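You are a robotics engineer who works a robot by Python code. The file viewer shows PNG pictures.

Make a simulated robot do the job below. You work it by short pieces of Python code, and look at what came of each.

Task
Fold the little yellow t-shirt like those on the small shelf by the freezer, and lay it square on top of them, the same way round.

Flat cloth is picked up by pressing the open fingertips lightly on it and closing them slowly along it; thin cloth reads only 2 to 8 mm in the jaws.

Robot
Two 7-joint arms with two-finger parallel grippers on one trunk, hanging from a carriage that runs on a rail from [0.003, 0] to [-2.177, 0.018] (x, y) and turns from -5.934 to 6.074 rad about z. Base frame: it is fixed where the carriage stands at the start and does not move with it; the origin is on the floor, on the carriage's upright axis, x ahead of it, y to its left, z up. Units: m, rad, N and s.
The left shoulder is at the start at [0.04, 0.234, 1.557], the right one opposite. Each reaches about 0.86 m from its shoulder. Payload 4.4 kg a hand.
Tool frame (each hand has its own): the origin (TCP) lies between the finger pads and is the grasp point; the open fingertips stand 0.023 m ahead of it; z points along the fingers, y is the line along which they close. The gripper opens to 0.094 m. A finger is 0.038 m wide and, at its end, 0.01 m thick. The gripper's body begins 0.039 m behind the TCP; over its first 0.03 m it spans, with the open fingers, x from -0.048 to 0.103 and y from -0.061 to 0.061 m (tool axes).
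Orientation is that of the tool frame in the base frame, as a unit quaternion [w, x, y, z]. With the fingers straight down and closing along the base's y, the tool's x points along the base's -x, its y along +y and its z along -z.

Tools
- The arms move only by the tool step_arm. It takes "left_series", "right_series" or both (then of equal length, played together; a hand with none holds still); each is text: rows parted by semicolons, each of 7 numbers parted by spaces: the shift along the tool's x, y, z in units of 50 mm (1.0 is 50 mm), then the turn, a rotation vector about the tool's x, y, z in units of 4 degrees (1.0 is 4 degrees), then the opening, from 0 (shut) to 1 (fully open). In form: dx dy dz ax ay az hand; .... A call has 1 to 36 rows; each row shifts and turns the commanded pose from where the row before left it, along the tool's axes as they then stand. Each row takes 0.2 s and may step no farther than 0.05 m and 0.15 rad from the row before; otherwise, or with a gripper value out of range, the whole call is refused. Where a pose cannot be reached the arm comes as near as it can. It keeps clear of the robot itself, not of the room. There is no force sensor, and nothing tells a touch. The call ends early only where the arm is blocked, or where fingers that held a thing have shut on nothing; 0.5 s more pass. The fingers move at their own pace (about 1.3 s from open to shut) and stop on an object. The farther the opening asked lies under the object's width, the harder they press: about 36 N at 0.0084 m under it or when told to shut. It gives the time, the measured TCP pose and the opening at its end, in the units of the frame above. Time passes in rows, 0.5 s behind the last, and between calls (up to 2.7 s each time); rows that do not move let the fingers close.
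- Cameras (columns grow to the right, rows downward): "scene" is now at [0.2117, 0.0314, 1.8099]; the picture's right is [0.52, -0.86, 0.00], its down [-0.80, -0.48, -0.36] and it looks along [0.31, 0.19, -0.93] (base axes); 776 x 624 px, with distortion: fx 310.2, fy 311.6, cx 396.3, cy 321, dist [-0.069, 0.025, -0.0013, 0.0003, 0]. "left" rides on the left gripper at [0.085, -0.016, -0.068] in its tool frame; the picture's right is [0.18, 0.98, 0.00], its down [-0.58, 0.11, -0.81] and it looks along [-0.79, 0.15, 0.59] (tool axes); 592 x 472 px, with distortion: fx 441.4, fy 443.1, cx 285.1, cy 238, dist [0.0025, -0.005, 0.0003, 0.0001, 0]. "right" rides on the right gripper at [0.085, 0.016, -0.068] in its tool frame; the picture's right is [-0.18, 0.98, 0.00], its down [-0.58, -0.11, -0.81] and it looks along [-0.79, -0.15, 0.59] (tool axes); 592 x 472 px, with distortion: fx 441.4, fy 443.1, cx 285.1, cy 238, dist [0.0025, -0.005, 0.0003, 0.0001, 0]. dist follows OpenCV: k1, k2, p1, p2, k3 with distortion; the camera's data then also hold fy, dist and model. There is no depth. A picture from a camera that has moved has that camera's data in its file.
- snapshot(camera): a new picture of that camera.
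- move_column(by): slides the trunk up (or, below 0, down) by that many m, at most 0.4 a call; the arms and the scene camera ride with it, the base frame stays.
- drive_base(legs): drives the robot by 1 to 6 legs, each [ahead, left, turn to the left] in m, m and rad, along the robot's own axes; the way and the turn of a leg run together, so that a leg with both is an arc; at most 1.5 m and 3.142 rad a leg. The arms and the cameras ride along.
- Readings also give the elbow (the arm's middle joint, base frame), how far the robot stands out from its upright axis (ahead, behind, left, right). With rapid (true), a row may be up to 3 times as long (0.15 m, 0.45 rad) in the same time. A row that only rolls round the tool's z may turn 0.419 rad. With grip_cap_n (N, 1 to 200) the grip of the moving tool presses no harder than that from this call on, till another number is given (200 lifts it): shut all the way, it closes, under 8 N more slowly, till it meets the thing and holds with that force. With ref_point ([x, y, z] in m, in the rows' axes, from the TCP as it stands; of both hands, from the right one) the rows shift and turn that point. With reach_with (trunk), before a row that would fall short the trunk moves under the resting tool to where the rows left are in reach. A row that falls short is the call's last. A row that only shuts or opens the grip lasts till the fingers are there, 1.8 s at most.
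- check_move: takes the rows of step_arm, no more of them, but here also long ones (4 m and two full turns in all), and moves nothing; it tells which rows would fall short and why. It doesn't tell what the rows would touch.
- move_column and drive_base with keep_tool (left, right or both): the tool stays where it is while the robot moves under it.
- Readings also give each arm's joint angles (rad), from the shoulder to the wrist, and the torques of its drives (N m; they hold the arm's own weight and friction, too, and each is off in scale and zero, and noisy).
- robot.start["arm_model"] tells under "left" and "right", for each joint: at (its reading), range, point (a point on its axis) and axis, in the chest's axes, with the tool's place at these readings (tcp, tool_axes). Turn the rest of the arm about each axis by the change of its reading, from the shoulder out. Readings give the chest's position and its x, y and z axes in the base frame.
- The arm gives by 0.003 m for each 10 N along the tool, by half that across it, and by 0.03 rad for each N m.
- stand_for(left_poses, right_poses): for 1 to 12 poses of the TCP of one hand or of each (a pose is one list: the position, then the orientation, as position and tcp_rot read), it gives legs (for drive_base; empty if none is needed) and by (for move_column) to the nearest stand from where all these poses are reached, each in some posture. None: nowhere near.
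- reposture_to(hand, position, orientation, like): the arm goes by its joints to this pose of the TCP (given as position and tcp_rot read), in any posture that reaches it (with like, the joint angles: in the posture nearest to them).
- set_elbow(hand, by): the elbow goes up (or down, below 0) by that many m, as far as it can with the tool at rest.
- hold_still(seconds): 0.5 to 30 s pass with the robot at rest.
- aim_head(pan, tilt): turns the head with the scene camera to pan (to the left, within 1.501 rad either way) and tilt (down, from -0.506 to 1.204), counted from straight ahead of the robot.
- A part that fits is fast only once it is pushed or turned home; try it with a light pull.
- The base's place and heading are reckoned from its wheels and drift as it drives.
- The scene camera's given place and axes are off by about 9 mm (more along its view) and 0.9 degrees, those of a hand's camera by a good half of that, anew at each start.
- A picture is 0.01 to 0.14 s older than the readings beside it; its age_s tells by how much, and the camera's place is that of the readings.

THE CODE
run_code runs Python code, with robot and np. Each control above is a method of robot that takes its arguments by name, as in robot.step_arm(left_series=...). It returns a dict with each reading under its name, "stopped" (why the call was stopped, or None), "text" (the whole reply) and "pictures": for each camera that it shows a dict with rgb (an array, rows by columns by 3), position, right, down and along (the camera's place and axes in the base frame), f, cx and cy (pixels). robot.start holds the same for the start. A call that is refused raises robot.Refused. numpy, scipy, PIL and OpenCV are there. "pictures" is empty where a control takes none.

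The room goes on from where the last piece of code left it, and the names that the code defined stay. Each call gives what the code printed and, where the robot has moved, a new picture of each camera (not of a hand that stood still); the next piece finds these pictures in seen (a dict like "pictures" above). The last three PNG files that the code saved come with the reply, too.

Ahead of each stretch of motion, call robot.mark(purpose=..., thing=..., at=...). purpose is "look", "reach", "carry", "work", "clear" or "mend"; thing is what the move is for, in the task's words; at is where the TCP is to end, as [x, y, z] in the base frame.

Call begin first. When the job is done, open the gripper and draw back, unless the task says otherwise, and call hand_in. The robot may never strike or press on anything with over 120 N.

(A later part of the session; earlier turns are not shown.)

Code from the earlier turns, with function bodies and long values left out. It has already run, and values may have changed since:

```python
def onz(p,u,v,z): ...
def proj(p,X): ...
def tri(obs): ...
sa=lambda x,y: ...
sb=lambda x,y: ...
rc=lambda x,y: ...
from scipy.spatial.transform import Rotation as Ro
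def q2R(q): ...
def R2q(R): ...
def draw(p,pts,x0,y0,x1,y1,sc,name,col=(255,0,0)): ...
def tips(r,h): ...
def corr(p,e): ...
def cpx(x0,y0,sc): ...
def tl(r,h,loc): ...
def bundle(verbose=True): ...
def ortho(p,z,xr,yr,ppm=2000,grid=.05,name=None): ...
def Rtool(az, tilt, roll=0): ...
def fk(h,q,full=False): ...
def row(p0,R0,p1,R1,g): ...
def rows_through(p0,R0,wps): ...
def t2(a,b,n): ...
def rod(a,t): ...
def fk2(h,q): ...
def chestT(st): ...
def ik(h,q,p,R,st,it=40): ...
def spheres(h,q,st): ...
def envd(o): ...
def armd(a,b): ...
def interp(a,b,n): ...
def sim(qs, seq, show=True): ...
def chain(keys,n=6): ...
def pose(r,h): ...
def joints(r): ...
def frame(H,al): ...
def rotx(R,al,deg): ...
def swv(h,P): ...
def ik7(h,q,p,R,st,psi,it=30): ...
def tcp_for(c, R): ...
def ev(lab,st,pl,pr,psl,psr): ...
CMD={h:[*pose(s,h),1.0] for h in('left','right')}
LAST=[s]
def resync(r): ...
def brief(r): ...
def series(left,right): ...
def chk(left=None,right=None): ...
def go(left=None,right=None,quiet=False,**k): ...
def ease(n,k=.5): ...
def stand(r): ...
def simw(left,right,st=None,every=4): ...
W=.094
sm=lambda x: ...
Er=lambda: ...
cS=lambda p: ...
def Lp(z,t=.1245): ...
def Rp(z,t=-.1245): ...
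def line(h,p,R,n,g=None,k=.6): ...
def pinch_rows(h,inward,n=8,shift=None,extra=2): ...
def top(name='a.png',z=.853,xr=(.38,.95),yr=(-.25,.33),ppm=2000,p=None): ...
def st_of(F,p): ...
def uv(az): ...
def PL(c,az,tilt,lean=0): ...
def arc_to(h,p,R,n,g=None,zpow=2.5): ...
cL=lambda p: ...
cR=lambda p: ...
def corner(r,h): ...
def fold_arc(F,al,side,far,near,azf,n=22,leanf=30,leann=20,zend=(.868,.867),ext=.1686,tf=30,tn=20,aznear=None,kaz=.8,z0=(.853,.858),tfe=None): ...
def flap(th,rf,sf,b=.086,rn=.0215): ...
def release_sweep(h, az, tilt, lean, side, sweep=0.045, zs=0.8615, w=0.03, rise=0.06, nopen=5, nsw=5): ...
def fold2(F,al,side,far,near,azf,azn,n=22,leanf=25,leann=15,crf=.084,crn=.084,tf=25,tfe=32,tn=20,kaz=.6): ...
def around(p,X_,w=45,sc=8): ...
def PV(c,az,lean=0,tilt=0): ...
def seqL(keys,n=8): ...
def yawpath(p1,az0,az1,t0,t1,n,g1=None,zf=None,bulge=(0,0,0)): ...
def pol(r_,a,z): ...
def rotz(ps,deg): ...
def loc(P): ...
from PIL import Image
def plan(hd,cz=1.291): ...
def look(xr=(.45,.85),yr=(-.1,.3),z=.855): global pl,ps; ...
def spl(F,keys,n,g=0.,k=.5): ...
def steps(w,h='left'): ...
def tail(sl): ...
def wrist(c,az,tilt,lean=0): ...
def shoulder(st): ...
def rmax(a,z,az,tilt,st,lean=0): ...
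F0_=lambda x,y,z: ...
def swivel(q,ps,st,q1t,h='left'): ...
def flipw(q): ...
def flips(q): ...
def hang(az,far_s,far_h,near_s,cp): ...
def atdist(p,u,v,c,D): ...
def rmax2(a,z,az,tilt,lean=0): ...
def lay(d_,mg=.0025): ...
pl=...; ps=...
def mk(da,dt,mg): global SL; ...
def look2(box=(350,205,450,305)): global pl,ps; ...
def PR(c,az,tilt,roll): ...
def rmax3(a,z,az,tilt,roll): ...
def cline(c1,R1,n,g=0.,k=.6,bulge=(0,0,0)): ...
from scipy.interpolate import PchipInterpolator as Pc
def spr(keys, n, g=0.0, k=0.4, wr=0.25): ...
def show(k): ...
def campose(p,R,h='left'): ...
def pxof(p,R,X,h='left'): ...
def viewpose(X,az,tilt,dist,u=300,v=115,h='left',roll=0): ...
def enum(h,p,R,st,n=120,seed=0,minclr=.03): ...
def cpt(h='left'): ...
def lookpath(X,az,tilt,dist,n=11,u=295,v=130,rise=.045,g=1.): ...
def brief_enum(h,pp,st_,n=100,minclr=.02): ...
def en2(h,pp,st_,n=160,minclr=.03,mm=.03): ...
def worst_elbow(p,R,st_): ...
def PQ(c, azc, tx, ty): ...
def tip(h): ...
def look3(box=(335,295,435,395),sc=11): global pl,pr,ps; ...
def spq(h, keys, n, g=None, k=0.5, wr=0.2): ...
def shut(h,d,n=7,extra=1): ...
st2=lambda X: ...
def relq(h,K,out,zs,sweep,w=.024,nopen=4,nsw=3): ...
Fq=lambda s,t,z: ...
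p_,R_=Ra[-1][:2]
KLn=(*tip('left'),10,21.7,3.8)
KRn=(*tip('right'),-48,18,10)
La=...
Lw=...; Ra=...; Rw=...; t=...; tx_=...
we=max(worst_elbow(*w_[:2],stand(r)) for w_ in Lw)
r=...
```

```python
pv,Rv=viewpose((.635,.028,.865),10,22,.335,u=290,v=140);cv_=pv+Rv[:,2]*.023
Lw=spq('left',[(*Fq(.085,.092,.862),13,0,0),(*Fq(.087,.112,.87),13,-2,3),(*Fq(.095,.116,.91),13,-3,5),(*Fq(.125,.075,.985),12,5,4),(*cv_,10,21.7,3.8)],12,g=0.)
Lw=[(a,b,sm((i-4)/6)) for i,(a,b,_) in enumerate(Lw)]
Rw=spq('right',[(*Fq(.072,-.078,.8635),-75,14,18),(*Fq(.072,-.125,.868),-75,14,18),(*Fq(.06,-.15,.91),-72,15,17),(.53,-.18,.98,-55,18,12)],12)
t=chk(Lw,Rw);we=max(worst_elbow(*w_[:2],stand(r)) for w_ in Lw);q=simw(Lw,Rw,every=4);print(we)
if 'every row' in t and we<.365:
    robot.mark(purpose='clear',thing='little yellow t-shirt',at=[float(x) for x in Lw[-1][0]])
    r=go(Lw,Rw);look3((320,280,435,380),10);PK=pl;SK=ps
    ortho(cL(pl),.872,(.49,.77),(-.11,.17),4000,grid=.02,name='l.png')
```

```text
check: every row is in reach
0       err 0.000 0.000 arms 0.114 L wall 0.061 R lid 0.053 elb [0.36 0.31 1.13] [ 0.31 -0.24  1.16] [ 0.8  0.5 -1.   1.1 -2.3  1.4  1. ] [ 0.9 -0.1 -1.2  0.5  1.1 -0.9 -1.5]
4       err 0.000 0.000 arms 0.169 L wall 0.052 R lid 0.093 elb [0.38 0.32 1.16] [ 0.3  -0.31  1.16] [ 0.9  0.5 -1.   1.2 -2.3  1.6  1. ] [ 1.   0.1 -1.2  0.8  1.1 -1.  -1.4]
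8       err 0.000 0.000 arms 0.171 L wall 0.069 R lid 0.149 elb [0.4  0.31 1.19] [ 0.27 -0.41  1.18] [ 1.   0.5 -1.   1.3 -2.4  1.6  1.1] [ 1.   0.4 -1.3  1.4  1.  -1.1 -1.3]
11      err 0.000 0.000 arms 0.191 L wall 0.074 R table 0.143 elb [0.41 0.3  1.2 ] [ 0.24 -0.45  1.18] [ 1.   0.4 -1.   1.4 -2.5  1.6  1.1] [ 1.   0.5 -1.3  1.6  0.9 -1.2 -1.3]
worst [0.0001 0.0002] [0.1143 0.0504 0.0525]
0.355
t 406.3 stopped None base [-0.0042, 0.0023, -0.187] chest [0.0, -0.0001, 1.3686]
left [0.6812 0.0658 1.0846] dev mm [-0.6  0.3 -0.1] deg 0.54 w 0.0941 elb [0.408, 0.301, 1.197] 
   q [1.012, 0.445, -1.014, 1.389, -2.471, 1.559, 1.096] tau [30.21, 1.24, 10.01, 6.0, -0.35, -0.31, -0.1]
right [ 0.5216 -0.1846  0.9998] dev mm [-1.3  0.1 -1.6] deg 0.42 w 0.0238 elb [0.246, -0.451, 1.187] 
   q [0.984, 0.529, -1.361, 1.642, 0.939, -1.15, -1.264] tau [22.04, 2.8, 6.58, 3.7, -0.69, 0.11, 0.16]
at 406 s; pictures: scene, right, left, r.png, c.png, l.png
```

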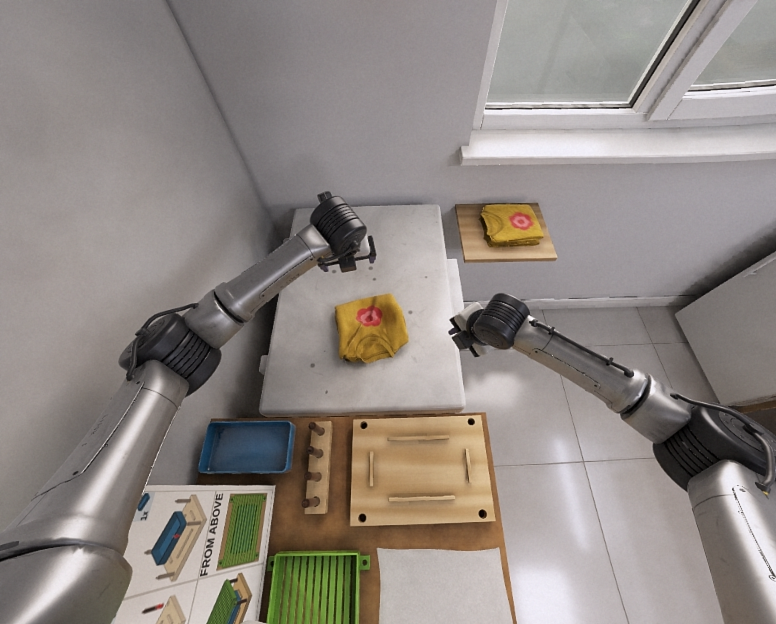

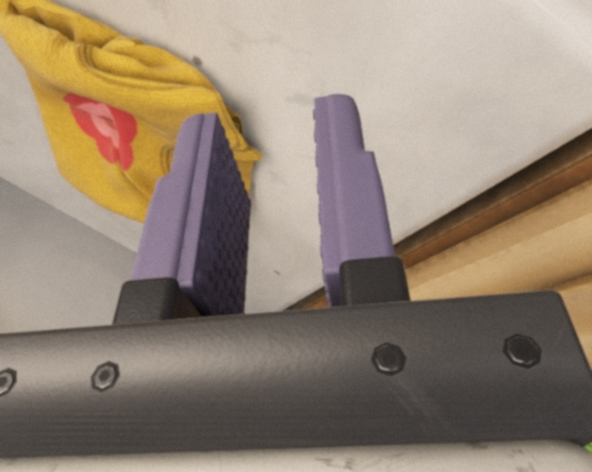

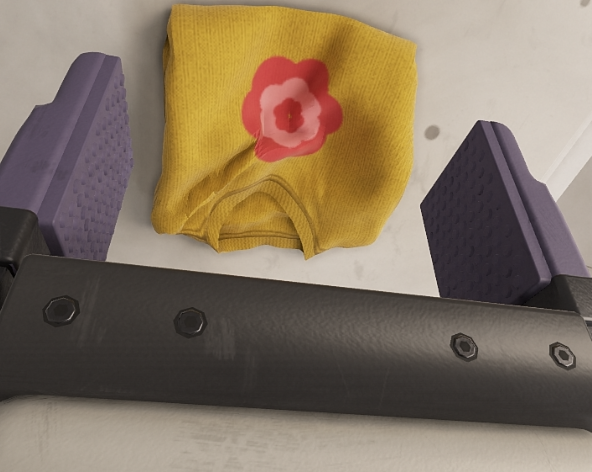

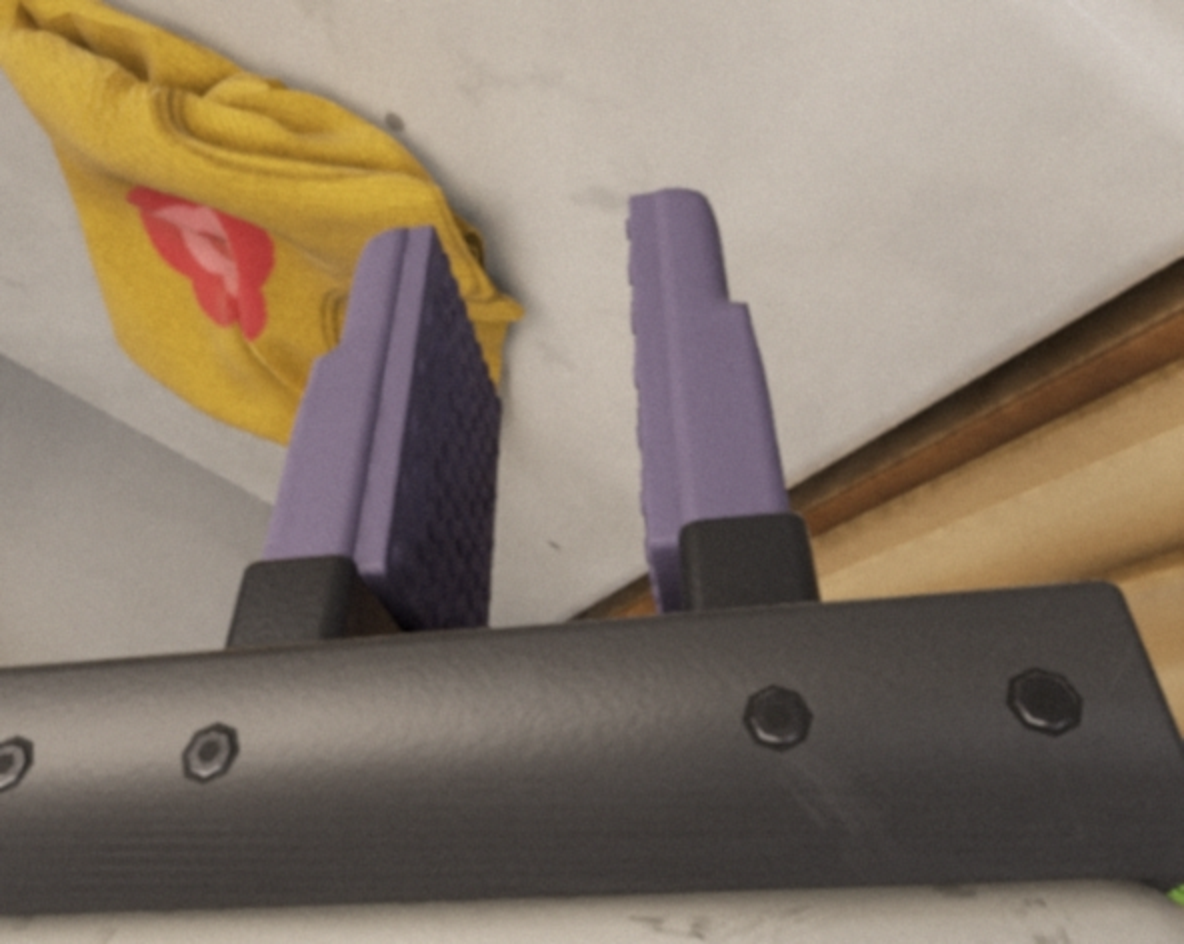

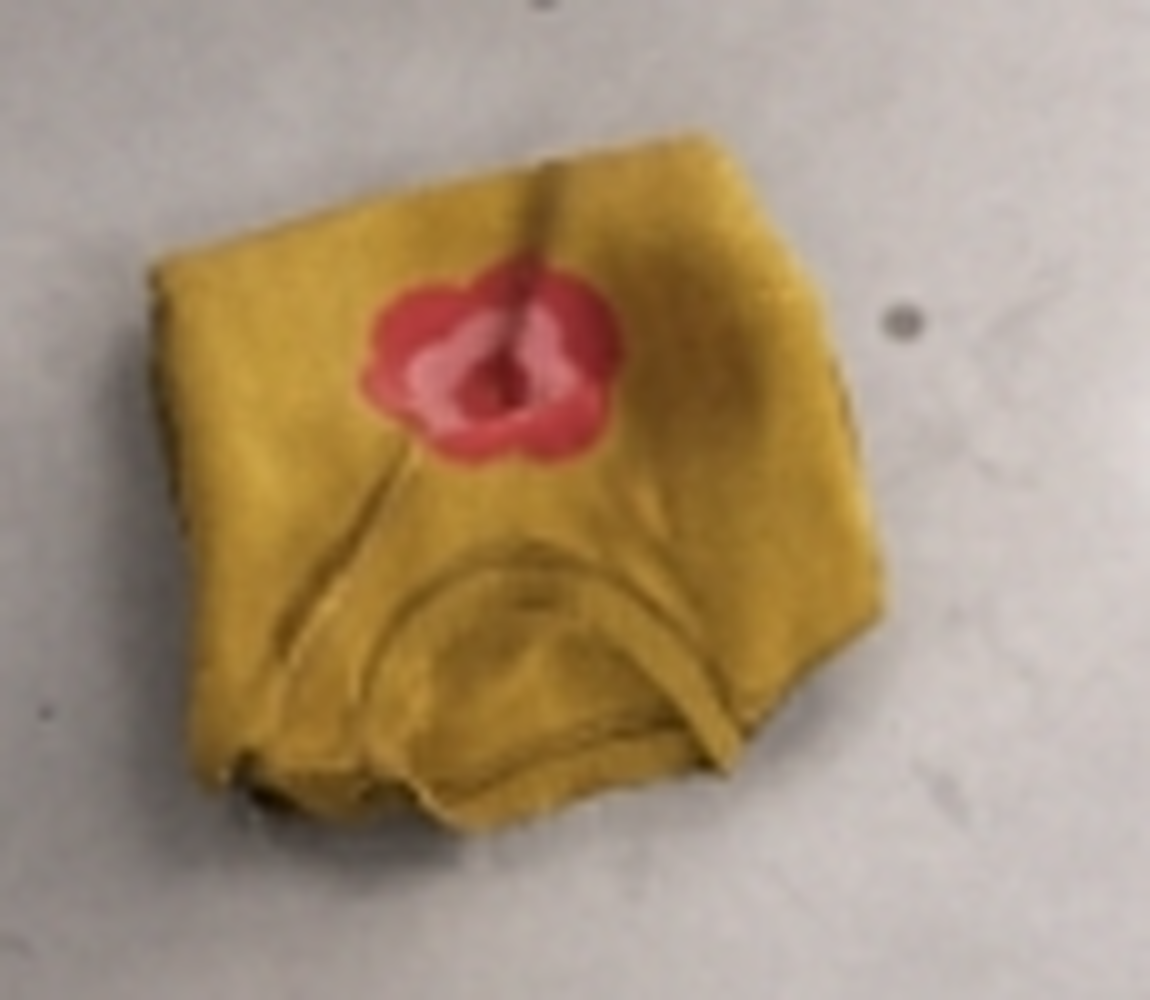

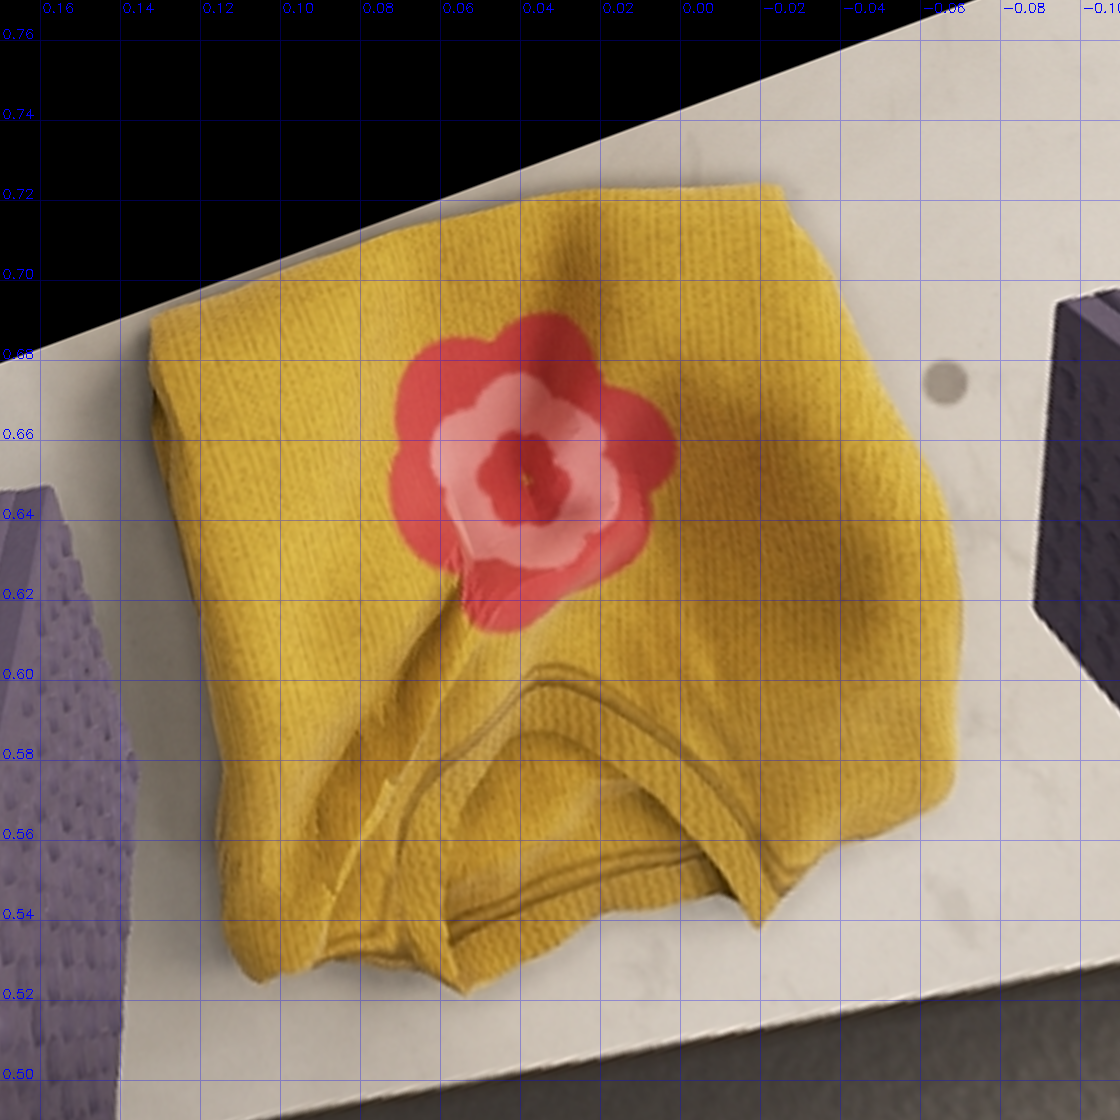

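```python
r=LAST[0];resync(r);st_=stand(r)
LK=cL(PK)
fo=lambda x,y,z=.872:np.array([.77-y/4000,.17-x/4000,z])
fL,fR,nL,nR=fo(152,318),fo(778,185),fo(465,993),fo(760,925)
ax0=np.degrees(np.arctan2(*((fL+fR)/2-(nL+nR)/2)[1::-1]));print('axis',ax0,'fold dir',np.degrees(np.arctan2(*(fL-fR)[1::-1])),(fL+fR)/2,(nL+nR)/2)
AX=11.5;Cp=np.array([.646,.035,0])
def sppr(keys,n,g,k=.5,wr=.15):
    # keys (x,y,z,az,tilt,lean) about the low finger corners
    K=np.array(keys,float);Rs=[PL(v[:3],*v[3:])[1] for v in K]
    d=[max(np.linalg.norm(K[i+1,:3]-K[i,:3]),wr*Ro.from_matrix(Rs[i].T@Rs[i+1]).magnitude(),1e-4) for i in range(len(K)-1)]
    s=np.r_[0,np.cumsum(d)];s/=s[-1];F=Pc(s,K);return [(*PL(F(f)[:3],*F(f)[3:]),g) for f in ease(n,k)]
g7=.065/W
P0_=PL((*Cp[:2],.90),AX+90,18)
A1=line('left',*P0_,15,g=g7)+[(*PL((*Cp[:2],z),AX+90,18),g7) for z in(.88,.865,.857,.854)]
A2=sppr([(*Cp[:2],.854,AX+90,18,0),(.675,.025,.854,52,22,0),(.715,-.005,.854,2,28,0)],17,g7)
Rpark=(np.array([.4685,-.2709,1.1856-1.4194+st_[1]]),Ro.from_matrix(np.array([[.94,.06,.35],[.06,-1,.03],[.35,0,-.94]])).as_matrix())
Rw=line('right',*Rpark,len(A1),g=.0426/W)
print(steps(A1),steps(Rw,'right'),max(worst_elbow(*w_[:2],st_) for w_ in A1+A2))
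t=chk(A1+A2,Rw+[Rw[-1]]*len(A2));q=simw(A1+A2,Rw+[Rw[-1]]*len(A2),every=5)
hold=PL((.715,-.005,.862),2,28)
seq=[('h%d'%h,(h,st_[1]),hold,None) for h in range(-15,-106,-10)]+[('z%.2f'%z,(-105,z),hold,None) for z in np.linspace(1.33,1.085,5)]
q,o=sim(q,seq)
B=sppr([(.715,-.005,.854,2,28,0),(.85,-.06,.854,2,38,0),(1.0,-.10,.854,2,50,0)],12,g7)
B+=sppr([(1.0,-.10,.89,2,50,0),(.98,-.17,.857,-8,55,0),(1.0,-.24,.885,-11,62,0),(1.028,-.36,.885,-15,72,0),(.988,-.47,.85,-18,72,0),(.955,-.53,.845,-18,72,0)],24,0)
q2,o=sim(q,[(str(i) if i%3==0 or i==len(B)-1 else '',(-105,1.085),b_[:2],None) for i,b_ in enumerate(B)]);print(o[:,0].max())
```

```text
axis 11.776373562912823 fold dir 101.99470998102937 [0.7071 0.0538 0.872 ] [0.5303 0.0169 0.872 ]
(np.float64(0.02), 0.142) (np.float64(0.0119), 0.075) 0.334
check: every row is in reach
0       err 0.000 0.000 arms 0.191 L wall 0.078 R table 0.144 elb [0.41 0.3  1.19] [ 0.25 -0.45  1.19] [ 1.   0.4 -1.   1.4 -2.5  1.6  1.1] [ 1.   0.5 -1.4  1.7  0.9 -1.2 -1.3]
5       err 0.000 0.000 arms 0.150 L wall 0.119 R table 0.168 elb [0.4  0.26 1.17] [ 0.24 -0.48  1.22] [ 0.9  0.3 -1.   1.2 -2.6  1.7  1.6] [ 1.1  0.6 -1.4  1.8  1.  -1.2 -1.5]
10      err 0.000 0.000 arms 0.165 L pegs 0.127 R table 0.194 elb [0.39 0.2  1.15] [ 0.23 -0.51  1.26] [ 0.9  0.1 -0.9  0.9 -2.7  1.7  2.2] [ 1.2  0.7 -1.5  1.9  1.  -1.3 -1.8]
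15      err 0.000 0.000 arms 0.226 L lid 0.088 R table 0.223 elb [0.38 0.16 1.15] [ 0.22 -0.53  1.29] [ 0.9  0.  -0.8  0.6 -2.7  1.6  2.4] [ 1.3  0.8 -1.5  2.   1.1 -1.3 -2.1]
20      err 0.000 0.000 arms 0.245 L lid 0.062 R table 0.234 elb [0.38 0.13 1.16] [ 0.21 -0.54  1.3 ] [ 0.9 -0.  -0.8  0.4 -2.8  1.4  2.2] [ 1.3  0.8 -1.5  2.   1.1 -1.3 -2.2]
25      err 0.000 0.000 arms 0.240 L lid 0.061 R table 0.234 elb [0.38 0.13 1.16] [ 0.21 -0.54  1.3 ] [ 0.9 -0.  -0.9  0.4 -2.8  1.3  1.8] [ 1.3  0.8 -1.5  2.   1.1 -1.3 -2.2]
30      err 0.000 0.000 arms 0.243 L lid 0.060 R table 0.234 elb [0.38 0.14 1.16] [ 0.21 -0.54  1.3 ] [ 0.9  0.  -1.   0.5 -2.8  1.1  1.3] [ 1.3  0.8 -1.5  2.   1.1 -1.3 -2.2]
35      err 0.000 0.000 arms 0.248 L lid 0.059 R table 0.234 elb [0.39 0.14 1.16] [ 0.21 -0.54  1.3 ] [ 0.9 -0.  -1.1  0.4 -2.7  0.8  0.8] [ 1.3  0.8 -1.5  2.   1.1 -1.3 -2.2]
worst [0.0001 0.0002] [0.1452 0.0592 0.144 ]
h-15    err 0.000 0.000 arms 0.281 L lid 0.067 R table 0.233 elb [0.4  0.18 1.14] [ 0.17 -0.55  1.3 ] [ 0.9  0.2 -1.   0.7 -2.7  1.   0.9] [ 1.3  0.8 -1.5  2.   1.1 -1.3 -2.2]
h-25    err 0.000 0.000 arms 0.345 L lid 0.067 R table 0.250 elb [0.43 0.22 1.13] [ 0.08 -0.57  1.3 ] [ 0.8  0.5 -1.   1.  -2.7  1.1  1.1] [ 1.3  0.8 -1.5  2.   1.1 -1.3 -2.2]
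h-35    err 0.000 0.000 arms 0.345 L lid 0.067 R table 0.283 elb [0.45 0.24 1.14] [-0.02 -0.58  1.3 ] [ 0.6  0.7 -0.9  1.2 -2.7  1.1  1.2] [ 1.3  0.8 -1.5  2.   1.1 -1.3 -2.2]
h-45    err 0.000 0.000 arms 0.345 L lid 0.067 R table 0.315 elb [0.49 0.25 1.16] [-0.12 -0.56  1.3 ] [ 0.5  0.9 -0.8  1.4 -2.6  1.1  1.4] [ 1.3  0.8 -1.5  2.   1.1 -1.3 -2.2]
h-55    err 0.000 0.000 arms 0.345 L lid 0.067 R table 0.339 elb [0.52 0.24 1.2 ] [-0.22 -0.53  1.3 ] [ 0.2  1.1 -0.8  1.5 -2.6  1.   1.6] [ 1.3  0.8 -1.5  2.   1.1 -1.3 -2.2]
h-65    err 0.000 0.000 arms 0.345 L lid 0.067 R table 0.352 elb [0.57 0.2  1.27] [-0.31 -0.49  1.3 ] [-0.1  1.4 -0.7  1.6 -2.6  0.8  1.9] [ 1.3  0.8 -1.5  2.   1.1 -1.3 -2.2]
h-75    err 0.000 0.000 arms 0.345 L lid 0.067 R table 0.353 elb [0.6  0.11 1.34] [-0.39 -0.43  1.3 ] [-0.4  1.6 -0.8  1.6 -2.7  0.6  2.4] [ 1.3  0.8 -1.5  2.   1.1 -1.3 -2.2]
h-85    err 0.008 0.000 arms 0.345 L lid 0.071 R table 0.341 elb [0.61 0.05 1.36] [-0.46 -0.35  1.3 ] [ 1.2  1.7 -2.5  1.6 -2.8  0.5  2.6] [ 1.3  0.8 -1.5  2.   1.1 -1.3 -2.2]
h-95    err 0.040 0.000 arms 0.345 L lid 0.090 R table 0.318 elb [ 0.6  -0.02  1.38] [-0.51 -0.27  1.3 ] [ 1.   1.8 -2.5  1.6 -2.8  0.4  2.8] [ 1.3  0.8 -1.5  2.   1.1 -1.3 -2.2]
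h-105   err 0.088 0.000 arms 0.345 L lid 0.111 R table 0.287 elb [ 0.59 -0.12  1.4 ] [-0.55 -0.17  1.3 ] [ 0.8  1.8 -2.5  1.7 -2.8  0.4  3. ] [ 1.3  0.8 -1.5  2.   1.1 -1.3 -2.2]
z1.33   err 0.070 0.000 arms 0.345 L lid 0.086 R table 0.258 elb [ 0.59 -0.1   1.38] [-0.55 -0.17  1.26] [ 0.8  1.9 -2.5  1.7 -2.8  0.3  3. ] [ 1.3  0.8 -1.5  2.   1.1 -1.3 -2.2]
z1.27   err 0.000 0.000 arms 0.345 L lid 0.067 R table 0.218 elb [0.55 0.06 1.34] [-0.55 -0.17  1.2 ] [ 1.2  2.3 -2.5  1.8 -2.8  0.4  2.4] [ 1.3  0.8 -1.5  2.   1.1 -1.3 -2.2]
z1.21   err 0.000 0.000 arms 0.345 L lid 0.067 R table 0.177 elb [0.54 0.05 1.34] [-0.55 -0.17  1.14] [ 1.   2.4 -2.4  1.9 -2.8  0.3  2.4] [ 1.3  0.8 -1.5  2.   1.1 -1.3 -2.2]
z1.15   err 0.000 0.000 arms 0.345 L lid 0.067 R table 0.116 elb [0.52 0.03 1.33] [-0.55 -0.17  1.08] [ 0.8  2.5 -2.3  1.9 -2.7  0.2  2.4] [ 1.3  0.8 -1.5  2.   1.1 -1.3 -2.2]
z1.08   err 0.000 0.000 arms 0.345 L lid 0.067 R table 0.054 elb [0.49 0.   1.32] [-0.55 -0.17  1.02] [ 0.6  2.5 -2.2  2.  -2.7  0.1  2.4] [ 1.3  0.8 -1.5  2.   1.1 -1.3 -2.2]
0       err 0.000 0.000 arms 0.345 L lid 0.059 R table 0.054 elb [0.5  0.   1.31] [-0.55 -0.17  1.02] [ 0.6  2.5 -2.2  1.9 -2.7  0.1  2.4] [ 1.3  0.8 -1.5  2.   1.1 -1.3 -2.2]
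3       err 0.000 0.000 arms 0.345 L lid 0.057 R table 0.054 elb [ 0.52 -0.03  1.29] [-0.55 -0.17  1.02] [ 0.6  2.4 -2.1  1.7 -2.6  0.1  2.5] [ 1.3  0.8 -1.5  2.   1.1 -1.3 -2.2]
6       err 0.000 0.000 arms 0.345 L lid 0.052 R table 0.054 elb [ 0.55 -0.07  1.24] [-0.55 -0.17  1.02] [ 0.5  2.2 -2.1  1.4 -2.6  0.1  2.5] [ 1.3  0.8 -1.5  2.   1.1 -1.3 -2.2]
9       err 0.000 0.000 arms 0.345 L lid 0.047 R table 0.054 elb [ 0.58 -0.11  1.19] [-0.55 -0.17  1.02] [ 0.6  2.  -2.2  1.1 -2.5 -0.   2.6] [ 1.3  0.8 -1.5  2.   1.1 -1.3 -2.2]
12      err 0.000 0.000 arms 0.345 L lid 0.072 R table 0.054 elb [ 0.58 -0.12  1.18] [-0.55 -0.17  1.02] [ 0.5  1.9 -2.2  0.9 -2.5 -0.1  2.6] [ 1.3  0.8 -1.5  2.   1.1 -1.3 -2.2]
15      err 0.000 0.000 arms 0.345 L lid 0.048 R table 0.054 elb [ 0.58 -0.09  1.17] [-0.55 -0.17  1.02] [ 0.7  2.  -2.2  1.  -2.6  0.1  2.4] [ 1.3  0.8 -1.5  2.   1.1 -1.3 -2.2]
18      err 0.000 0.000 arms 0.345 L lid 0.052 R table 0.054 elb [ 0.58 -0.1   1.17] [-0.55 -0.17  1.02] [ 0.7  2.  -2.   1.  -2.7  0.2  2.4] [ 1.3  0.8 -1.5  2.   1.1 -1.3 -2.2]
21      err 0.000 0.000 arms 0.345 L lid 0.061 R table 0.054 elb [ 0.59 -0.13  1.14] [-0.55 -0.17  1.02] [ 0.7  1.9 -1.9  0.9 -2.7  0.2  2.4] [ 1.3  0.8 -1.5  2.   1.1 -1.3 -2.2]
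24      err 0.000 0.000 arms 0.345 L lid 0.077 R table 0.054 elb [ 0.58 -0.18  1.08] [-0.55 -0.17  1.02] [ 0.7  1.7 -1.9  0.6 -2.7  0.2  2.3] [ 1.3  0.8 -1.5  2.   1.1 -1.3 -2.2]
27      err 0.000 0.000 arms 0.345 L table 0.091 R table 0.054 elb [ 0.56 -0.24  1.02] [-0.55 -0.17  1.02] [ 0.7  1.4 -1.8  0.2 -2.   0.1  1.6] [ 1.3  0.8 -1.5  2.   1.1 -1.3 -2.2]
30      err 0.003 0.000 arms 0.345 L table 0.076 R table 0.054 elb [ 0.54 -0.27  1.  ] [-0.55 -0.17  1.02] [ 0.8  1.3 -1.9  0.2 -2.1  0.2  1.6] [ 1.3  0.8 -1.5  2.   1.1 -1.3 -2.2]
33      err 0.006 0.000 arms 0.345 L table 0.073 R table 0.054 elb [ 0.53 -0.29  1.  ] [-0.55 -0.17  1.02] [ 0.9  1.3 -1.9  0.2 -2.2  0.3  1.6] [ 1.3  0.8 -1.5  2.   1.1 -1.3 -2.2]
35      err 0.007 0.000 arms 0.345 L table 0.072 R table 0.054 elb [ 0.52 -0.3   1.  ] [-0.55 -0.17  1.02] [ 1.   1.3 -1.9  0.2 -2.2  0.3  1.6] [ 1.3  0.8 -1.5  2.   1.1 -1.3 -2.2]
0.00663119555397538
at 406 s; pictures: scene
```

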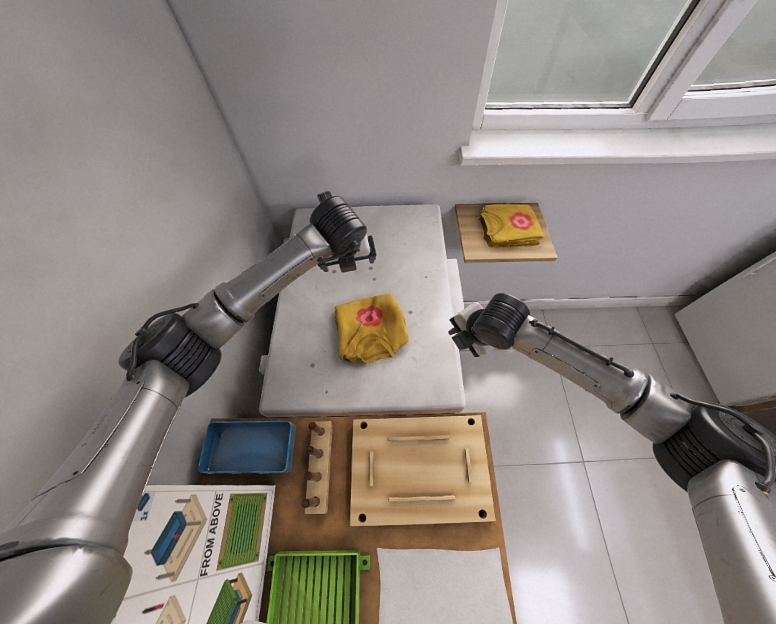

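```python
A1=line('left',*P0_,16,g=g7)+[(*PL((*Cp[:2],z),AX+90,18),g7) for z in(.88,.866,.858,.8555)]
Rw=line('right',*Rpark,len(A1),g=.0426/W)
robot.mark(purpose='reach',thing='little yellow t-shirt',at=[float(x) for x in A1[-1][0]])
r=go(A1,Rw);print(corner(r,'left'));look2((320,275,435,380))
```

```text
t 411.2 stopped None base [-0.0042, 0.0023, -0.187] chest [0.0001, 0.0, 1.3691]
left [0.6437 0.0454 0.8832] dev mm [-0.1 -0.3 -0. ] deg 0.22 w 0.065 elb [0.392, 0.137, 1.173] 
   q [0.986, 0.005, -1.129, 0.408, -2.417, 1.426, 2.405] tau [31.42, -0.97, 3.17, 5.13, -0.07, 0.35, -0.03]
right [ 0.4697 -0.2709  1.1348] dev mm [1.2 0.  0. ] deg 0.34 w 0.0417 elb [0.215, -0.5351, 1.299] 
   q [1.307, 0.815, -1.484, 2.019, 1.068, -1.344, -2.15] tau [19.75, 3.67, 6.72, 1.51, -0.8, 0.11, 0.2]
[0.6458 0.0346 0.8555]
at 411 s; pictures: scene, right, left, l.png, c.png
```

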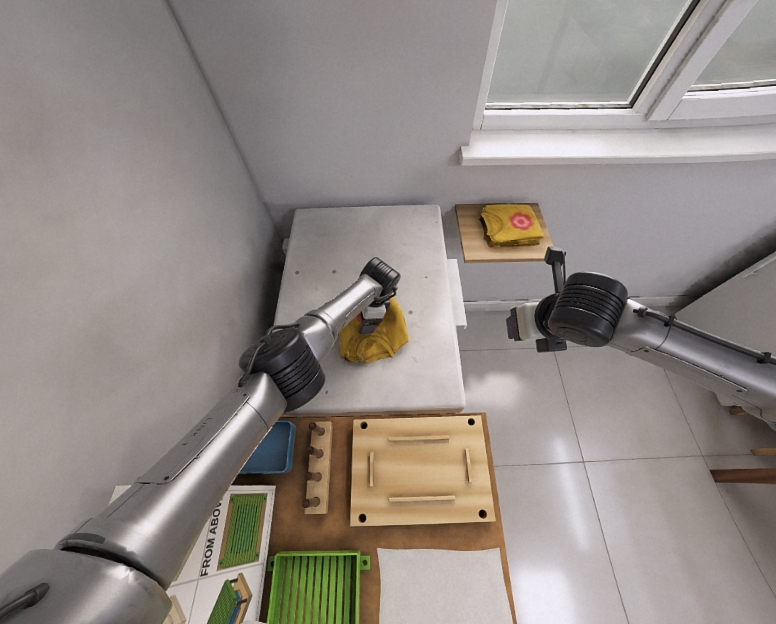

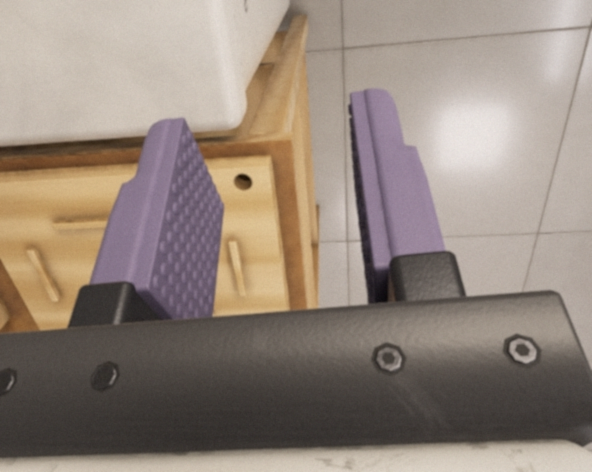

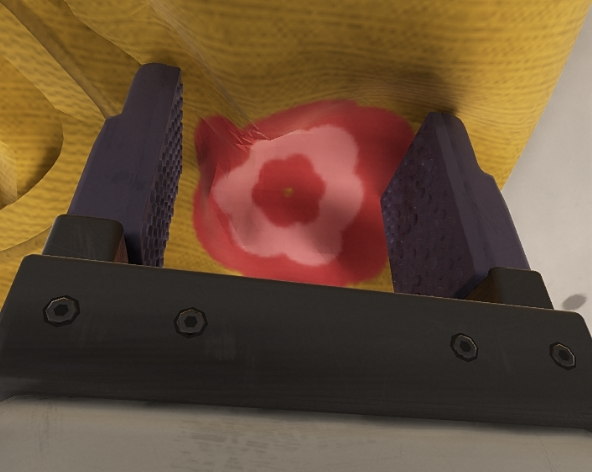

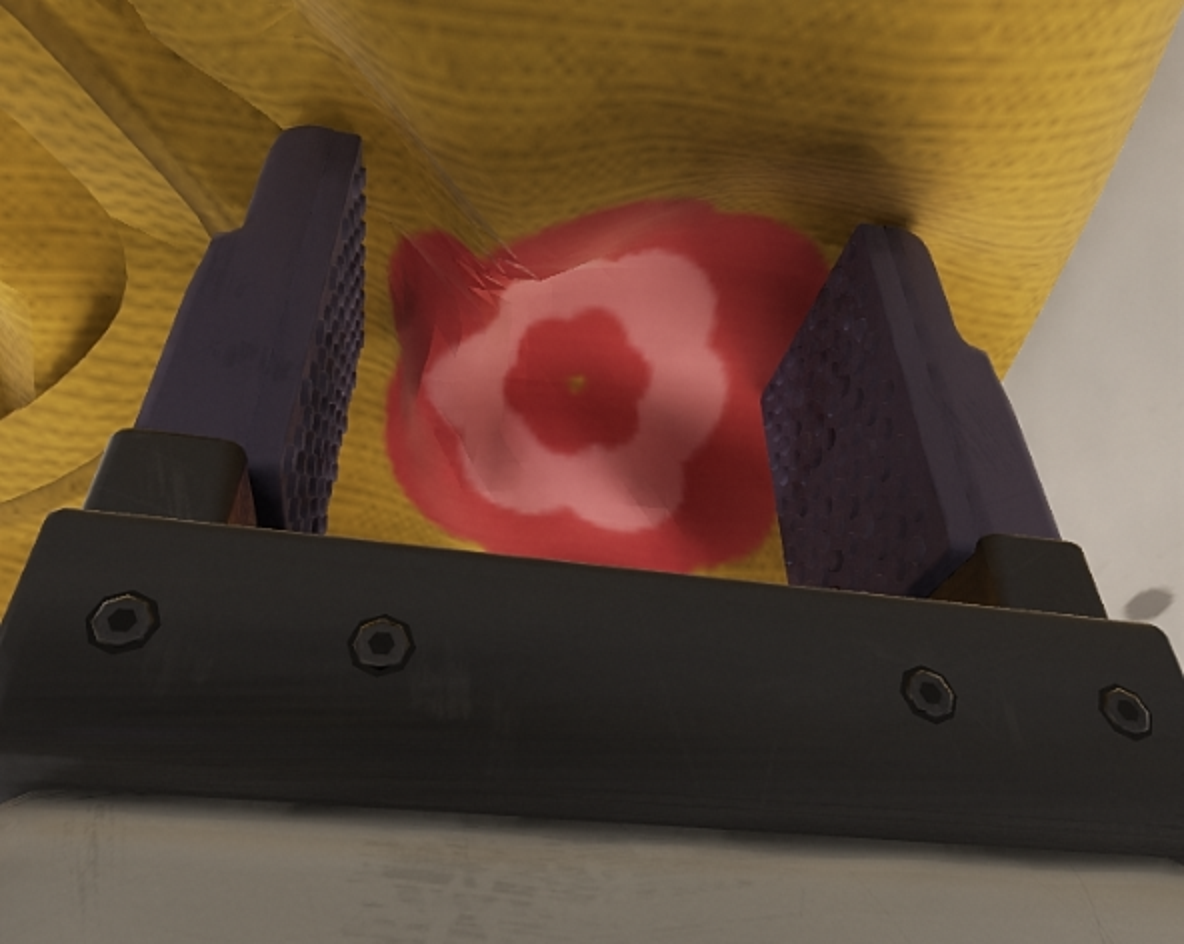

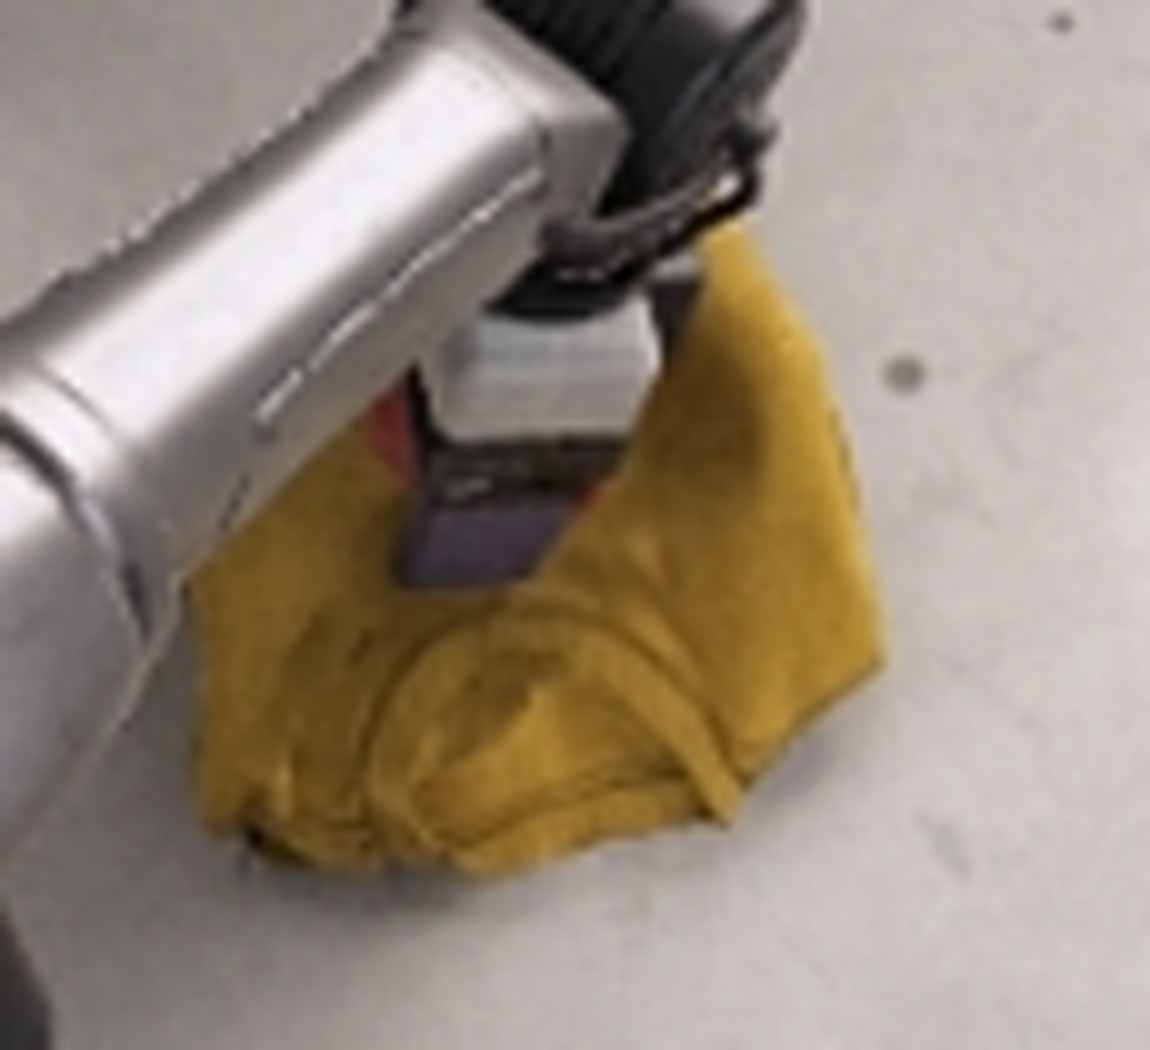

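```python
import inspect
look2()
Image.fromarray(ps['rgb']).resize((1552,1248),Image.LANCZOS).save('s.png')
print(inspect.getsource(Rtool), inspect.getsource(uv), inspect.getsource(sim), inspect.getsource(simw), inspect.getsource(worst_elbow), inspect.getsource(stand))
```

```text
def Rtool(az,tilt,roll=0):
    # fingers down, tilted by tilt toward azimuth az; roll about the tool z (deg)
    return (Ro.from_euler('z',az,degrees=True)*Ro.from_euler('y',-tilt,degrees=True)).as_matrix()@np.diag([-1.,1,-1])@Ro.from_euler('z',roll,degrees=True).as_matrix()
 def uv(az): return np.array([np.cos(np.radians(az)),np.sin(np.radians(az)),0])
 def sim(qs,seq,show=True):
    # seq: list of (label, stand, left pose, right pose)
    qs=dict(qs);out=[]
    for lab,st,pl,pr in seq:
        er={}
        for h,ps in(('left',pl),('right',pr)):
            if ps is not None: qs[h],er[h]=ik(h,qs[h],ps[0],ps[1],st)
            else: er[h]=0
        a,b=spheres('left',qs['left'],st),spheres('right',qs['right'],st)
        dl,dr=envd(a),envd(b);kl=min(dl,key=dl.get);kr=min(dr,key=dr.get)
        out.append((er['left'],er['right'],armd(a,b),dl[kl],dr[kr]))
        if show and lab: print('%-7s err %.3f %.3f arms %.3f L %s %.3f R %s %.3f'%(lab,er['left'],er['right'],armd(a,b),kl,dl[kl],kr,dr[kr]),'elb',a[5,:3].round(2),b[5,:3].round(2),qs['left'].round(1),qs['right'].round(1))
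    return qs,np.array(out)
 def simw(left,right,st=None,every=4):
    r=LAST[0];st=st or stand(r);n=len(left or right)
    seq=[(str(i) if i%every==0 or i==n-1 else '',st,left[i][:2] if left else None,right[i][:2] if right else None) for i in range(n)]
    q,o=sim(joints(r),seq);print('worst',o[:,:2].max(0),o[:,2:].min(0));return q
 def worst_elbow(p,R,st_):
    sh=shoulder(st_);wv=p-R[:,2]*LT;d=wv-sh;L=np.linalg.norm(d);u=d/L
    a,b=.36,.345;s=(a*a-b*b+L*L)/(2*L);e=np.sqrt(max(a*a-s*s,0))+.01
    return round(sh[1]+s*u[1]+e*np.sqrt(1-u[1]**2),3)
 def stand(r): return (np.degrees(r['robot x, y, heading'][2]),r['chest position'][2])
at 411 s; pictures: l.png, c.png, s.png
```

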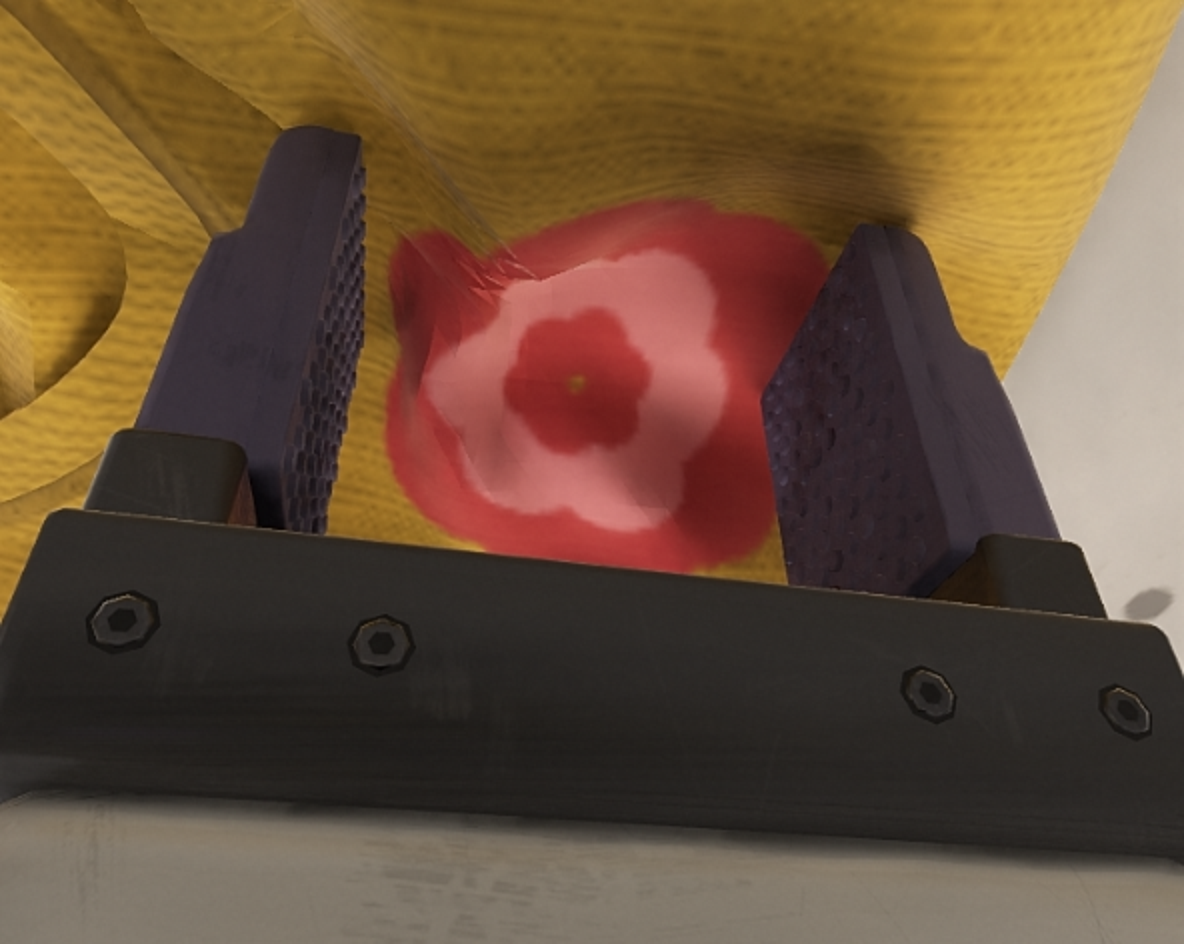

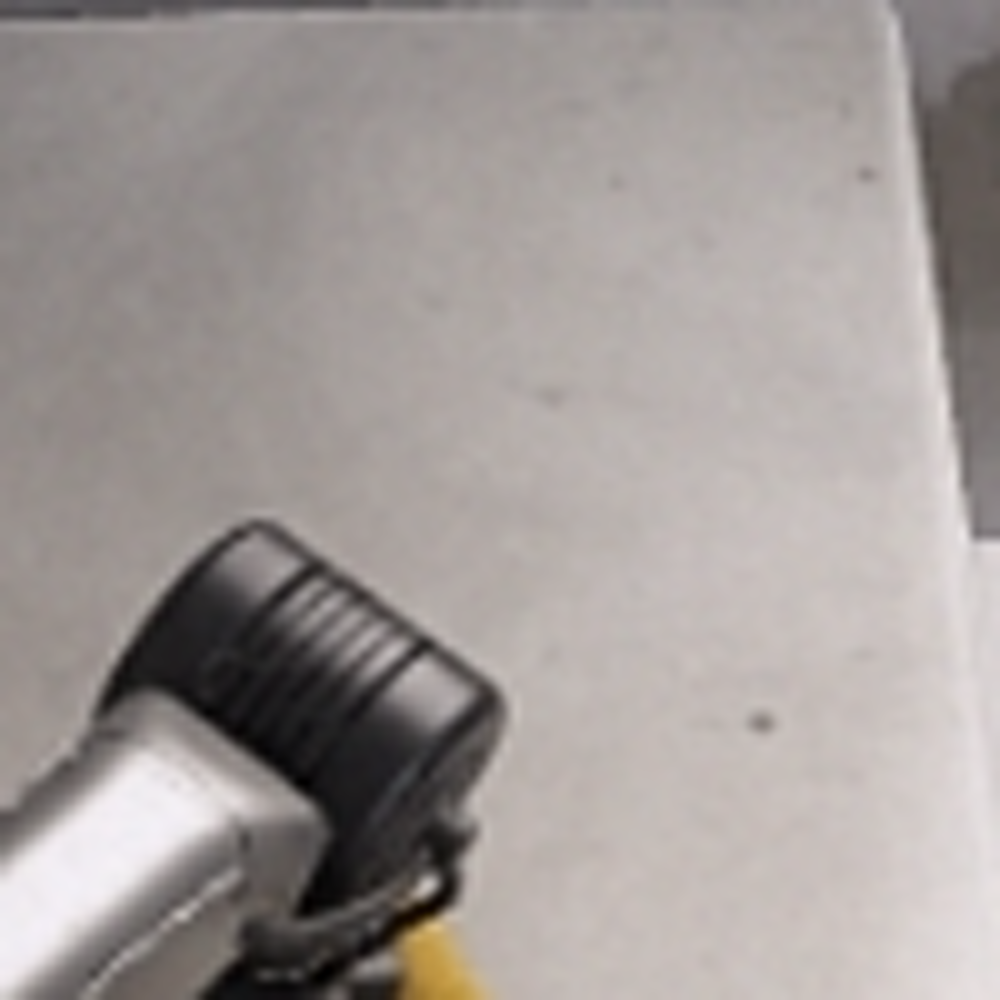

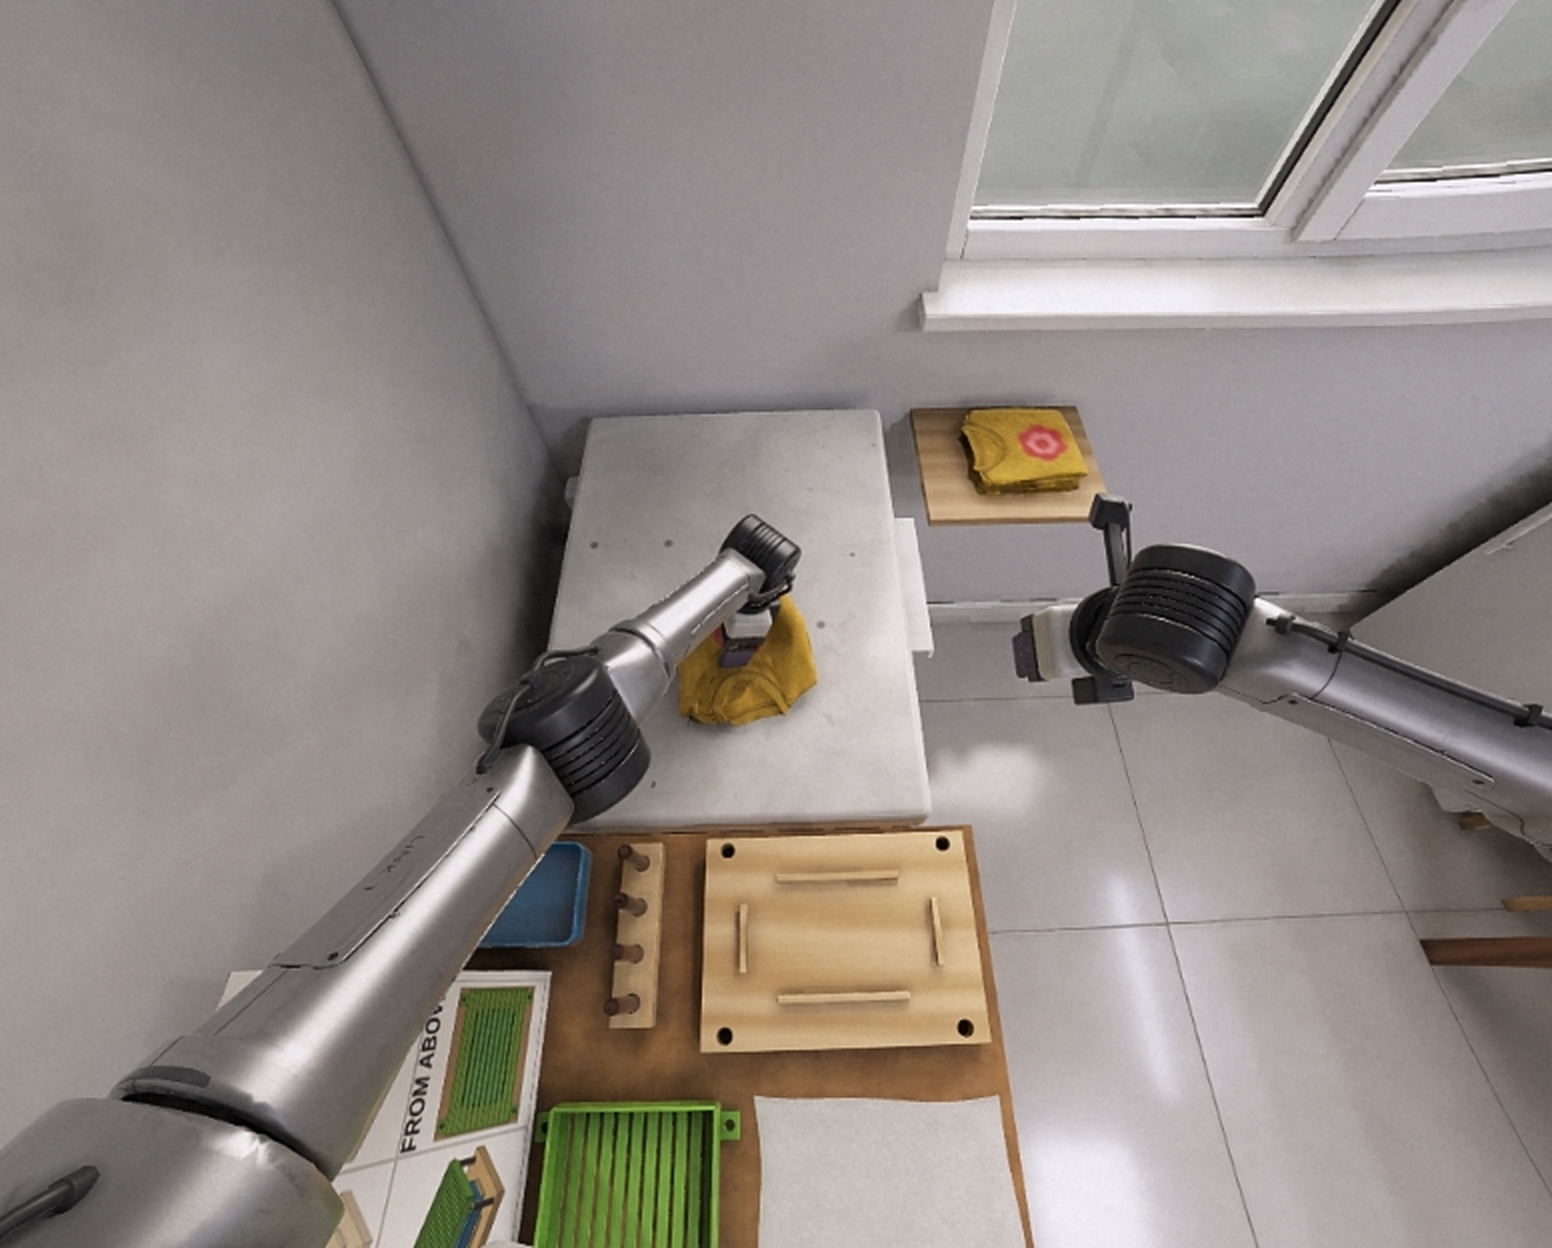

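```python
A2=sppr([(*Cp[:2],.854,101.5,18,0),(.675,.025,.854,52,22,0),(.715,-.005,.854,2,28,0)],17,g7)
A2=[(*PL([*Cp[:2],.854],101.5,18,0),g7)]+A2
t=chk(A2)
if 'every row' in t:
    robot.mark(purpose='carry',thing='little yellow t-shirt',at=[float(v) for v in A2[-1][0]])
    r=go(A2[:9])
    look2((330,270,430,370))
```

```text
check: every row is in reach
t 413.6 stopped None base [-0.0042, 0.0023, -0.187] chest [0.0, 0.0001, 1.3691]
left [0.6777 0.0322 0.8832] dev mm [-0.2 -1.4  0.8] deg 0.32 w 0.065 elb [0.393, 0.138, 1.174] 
   q [1.0, 0.012, -1.29, 0.452, -2.468, 1.22, 1.763] tau [30.12, -1.16, 3.93, 3.72, -0.15, -0.27, -0.04]
right [ 0.4696 -0.2707  1.1348] dev mm [1.1 0.2 0. ] deg 0.34 w 0.0417 elb [0.215, -0.5351, 1.299] 
   q [1.307, 0.815, -1.484, 2.021, 1.068, -1.344, -2.15] tau [19.99, 3.48, 7.18, 1.44, -0.78, 0.11, 0.21]
at 414 s; pictures: scene, left, l.png, c.png
```

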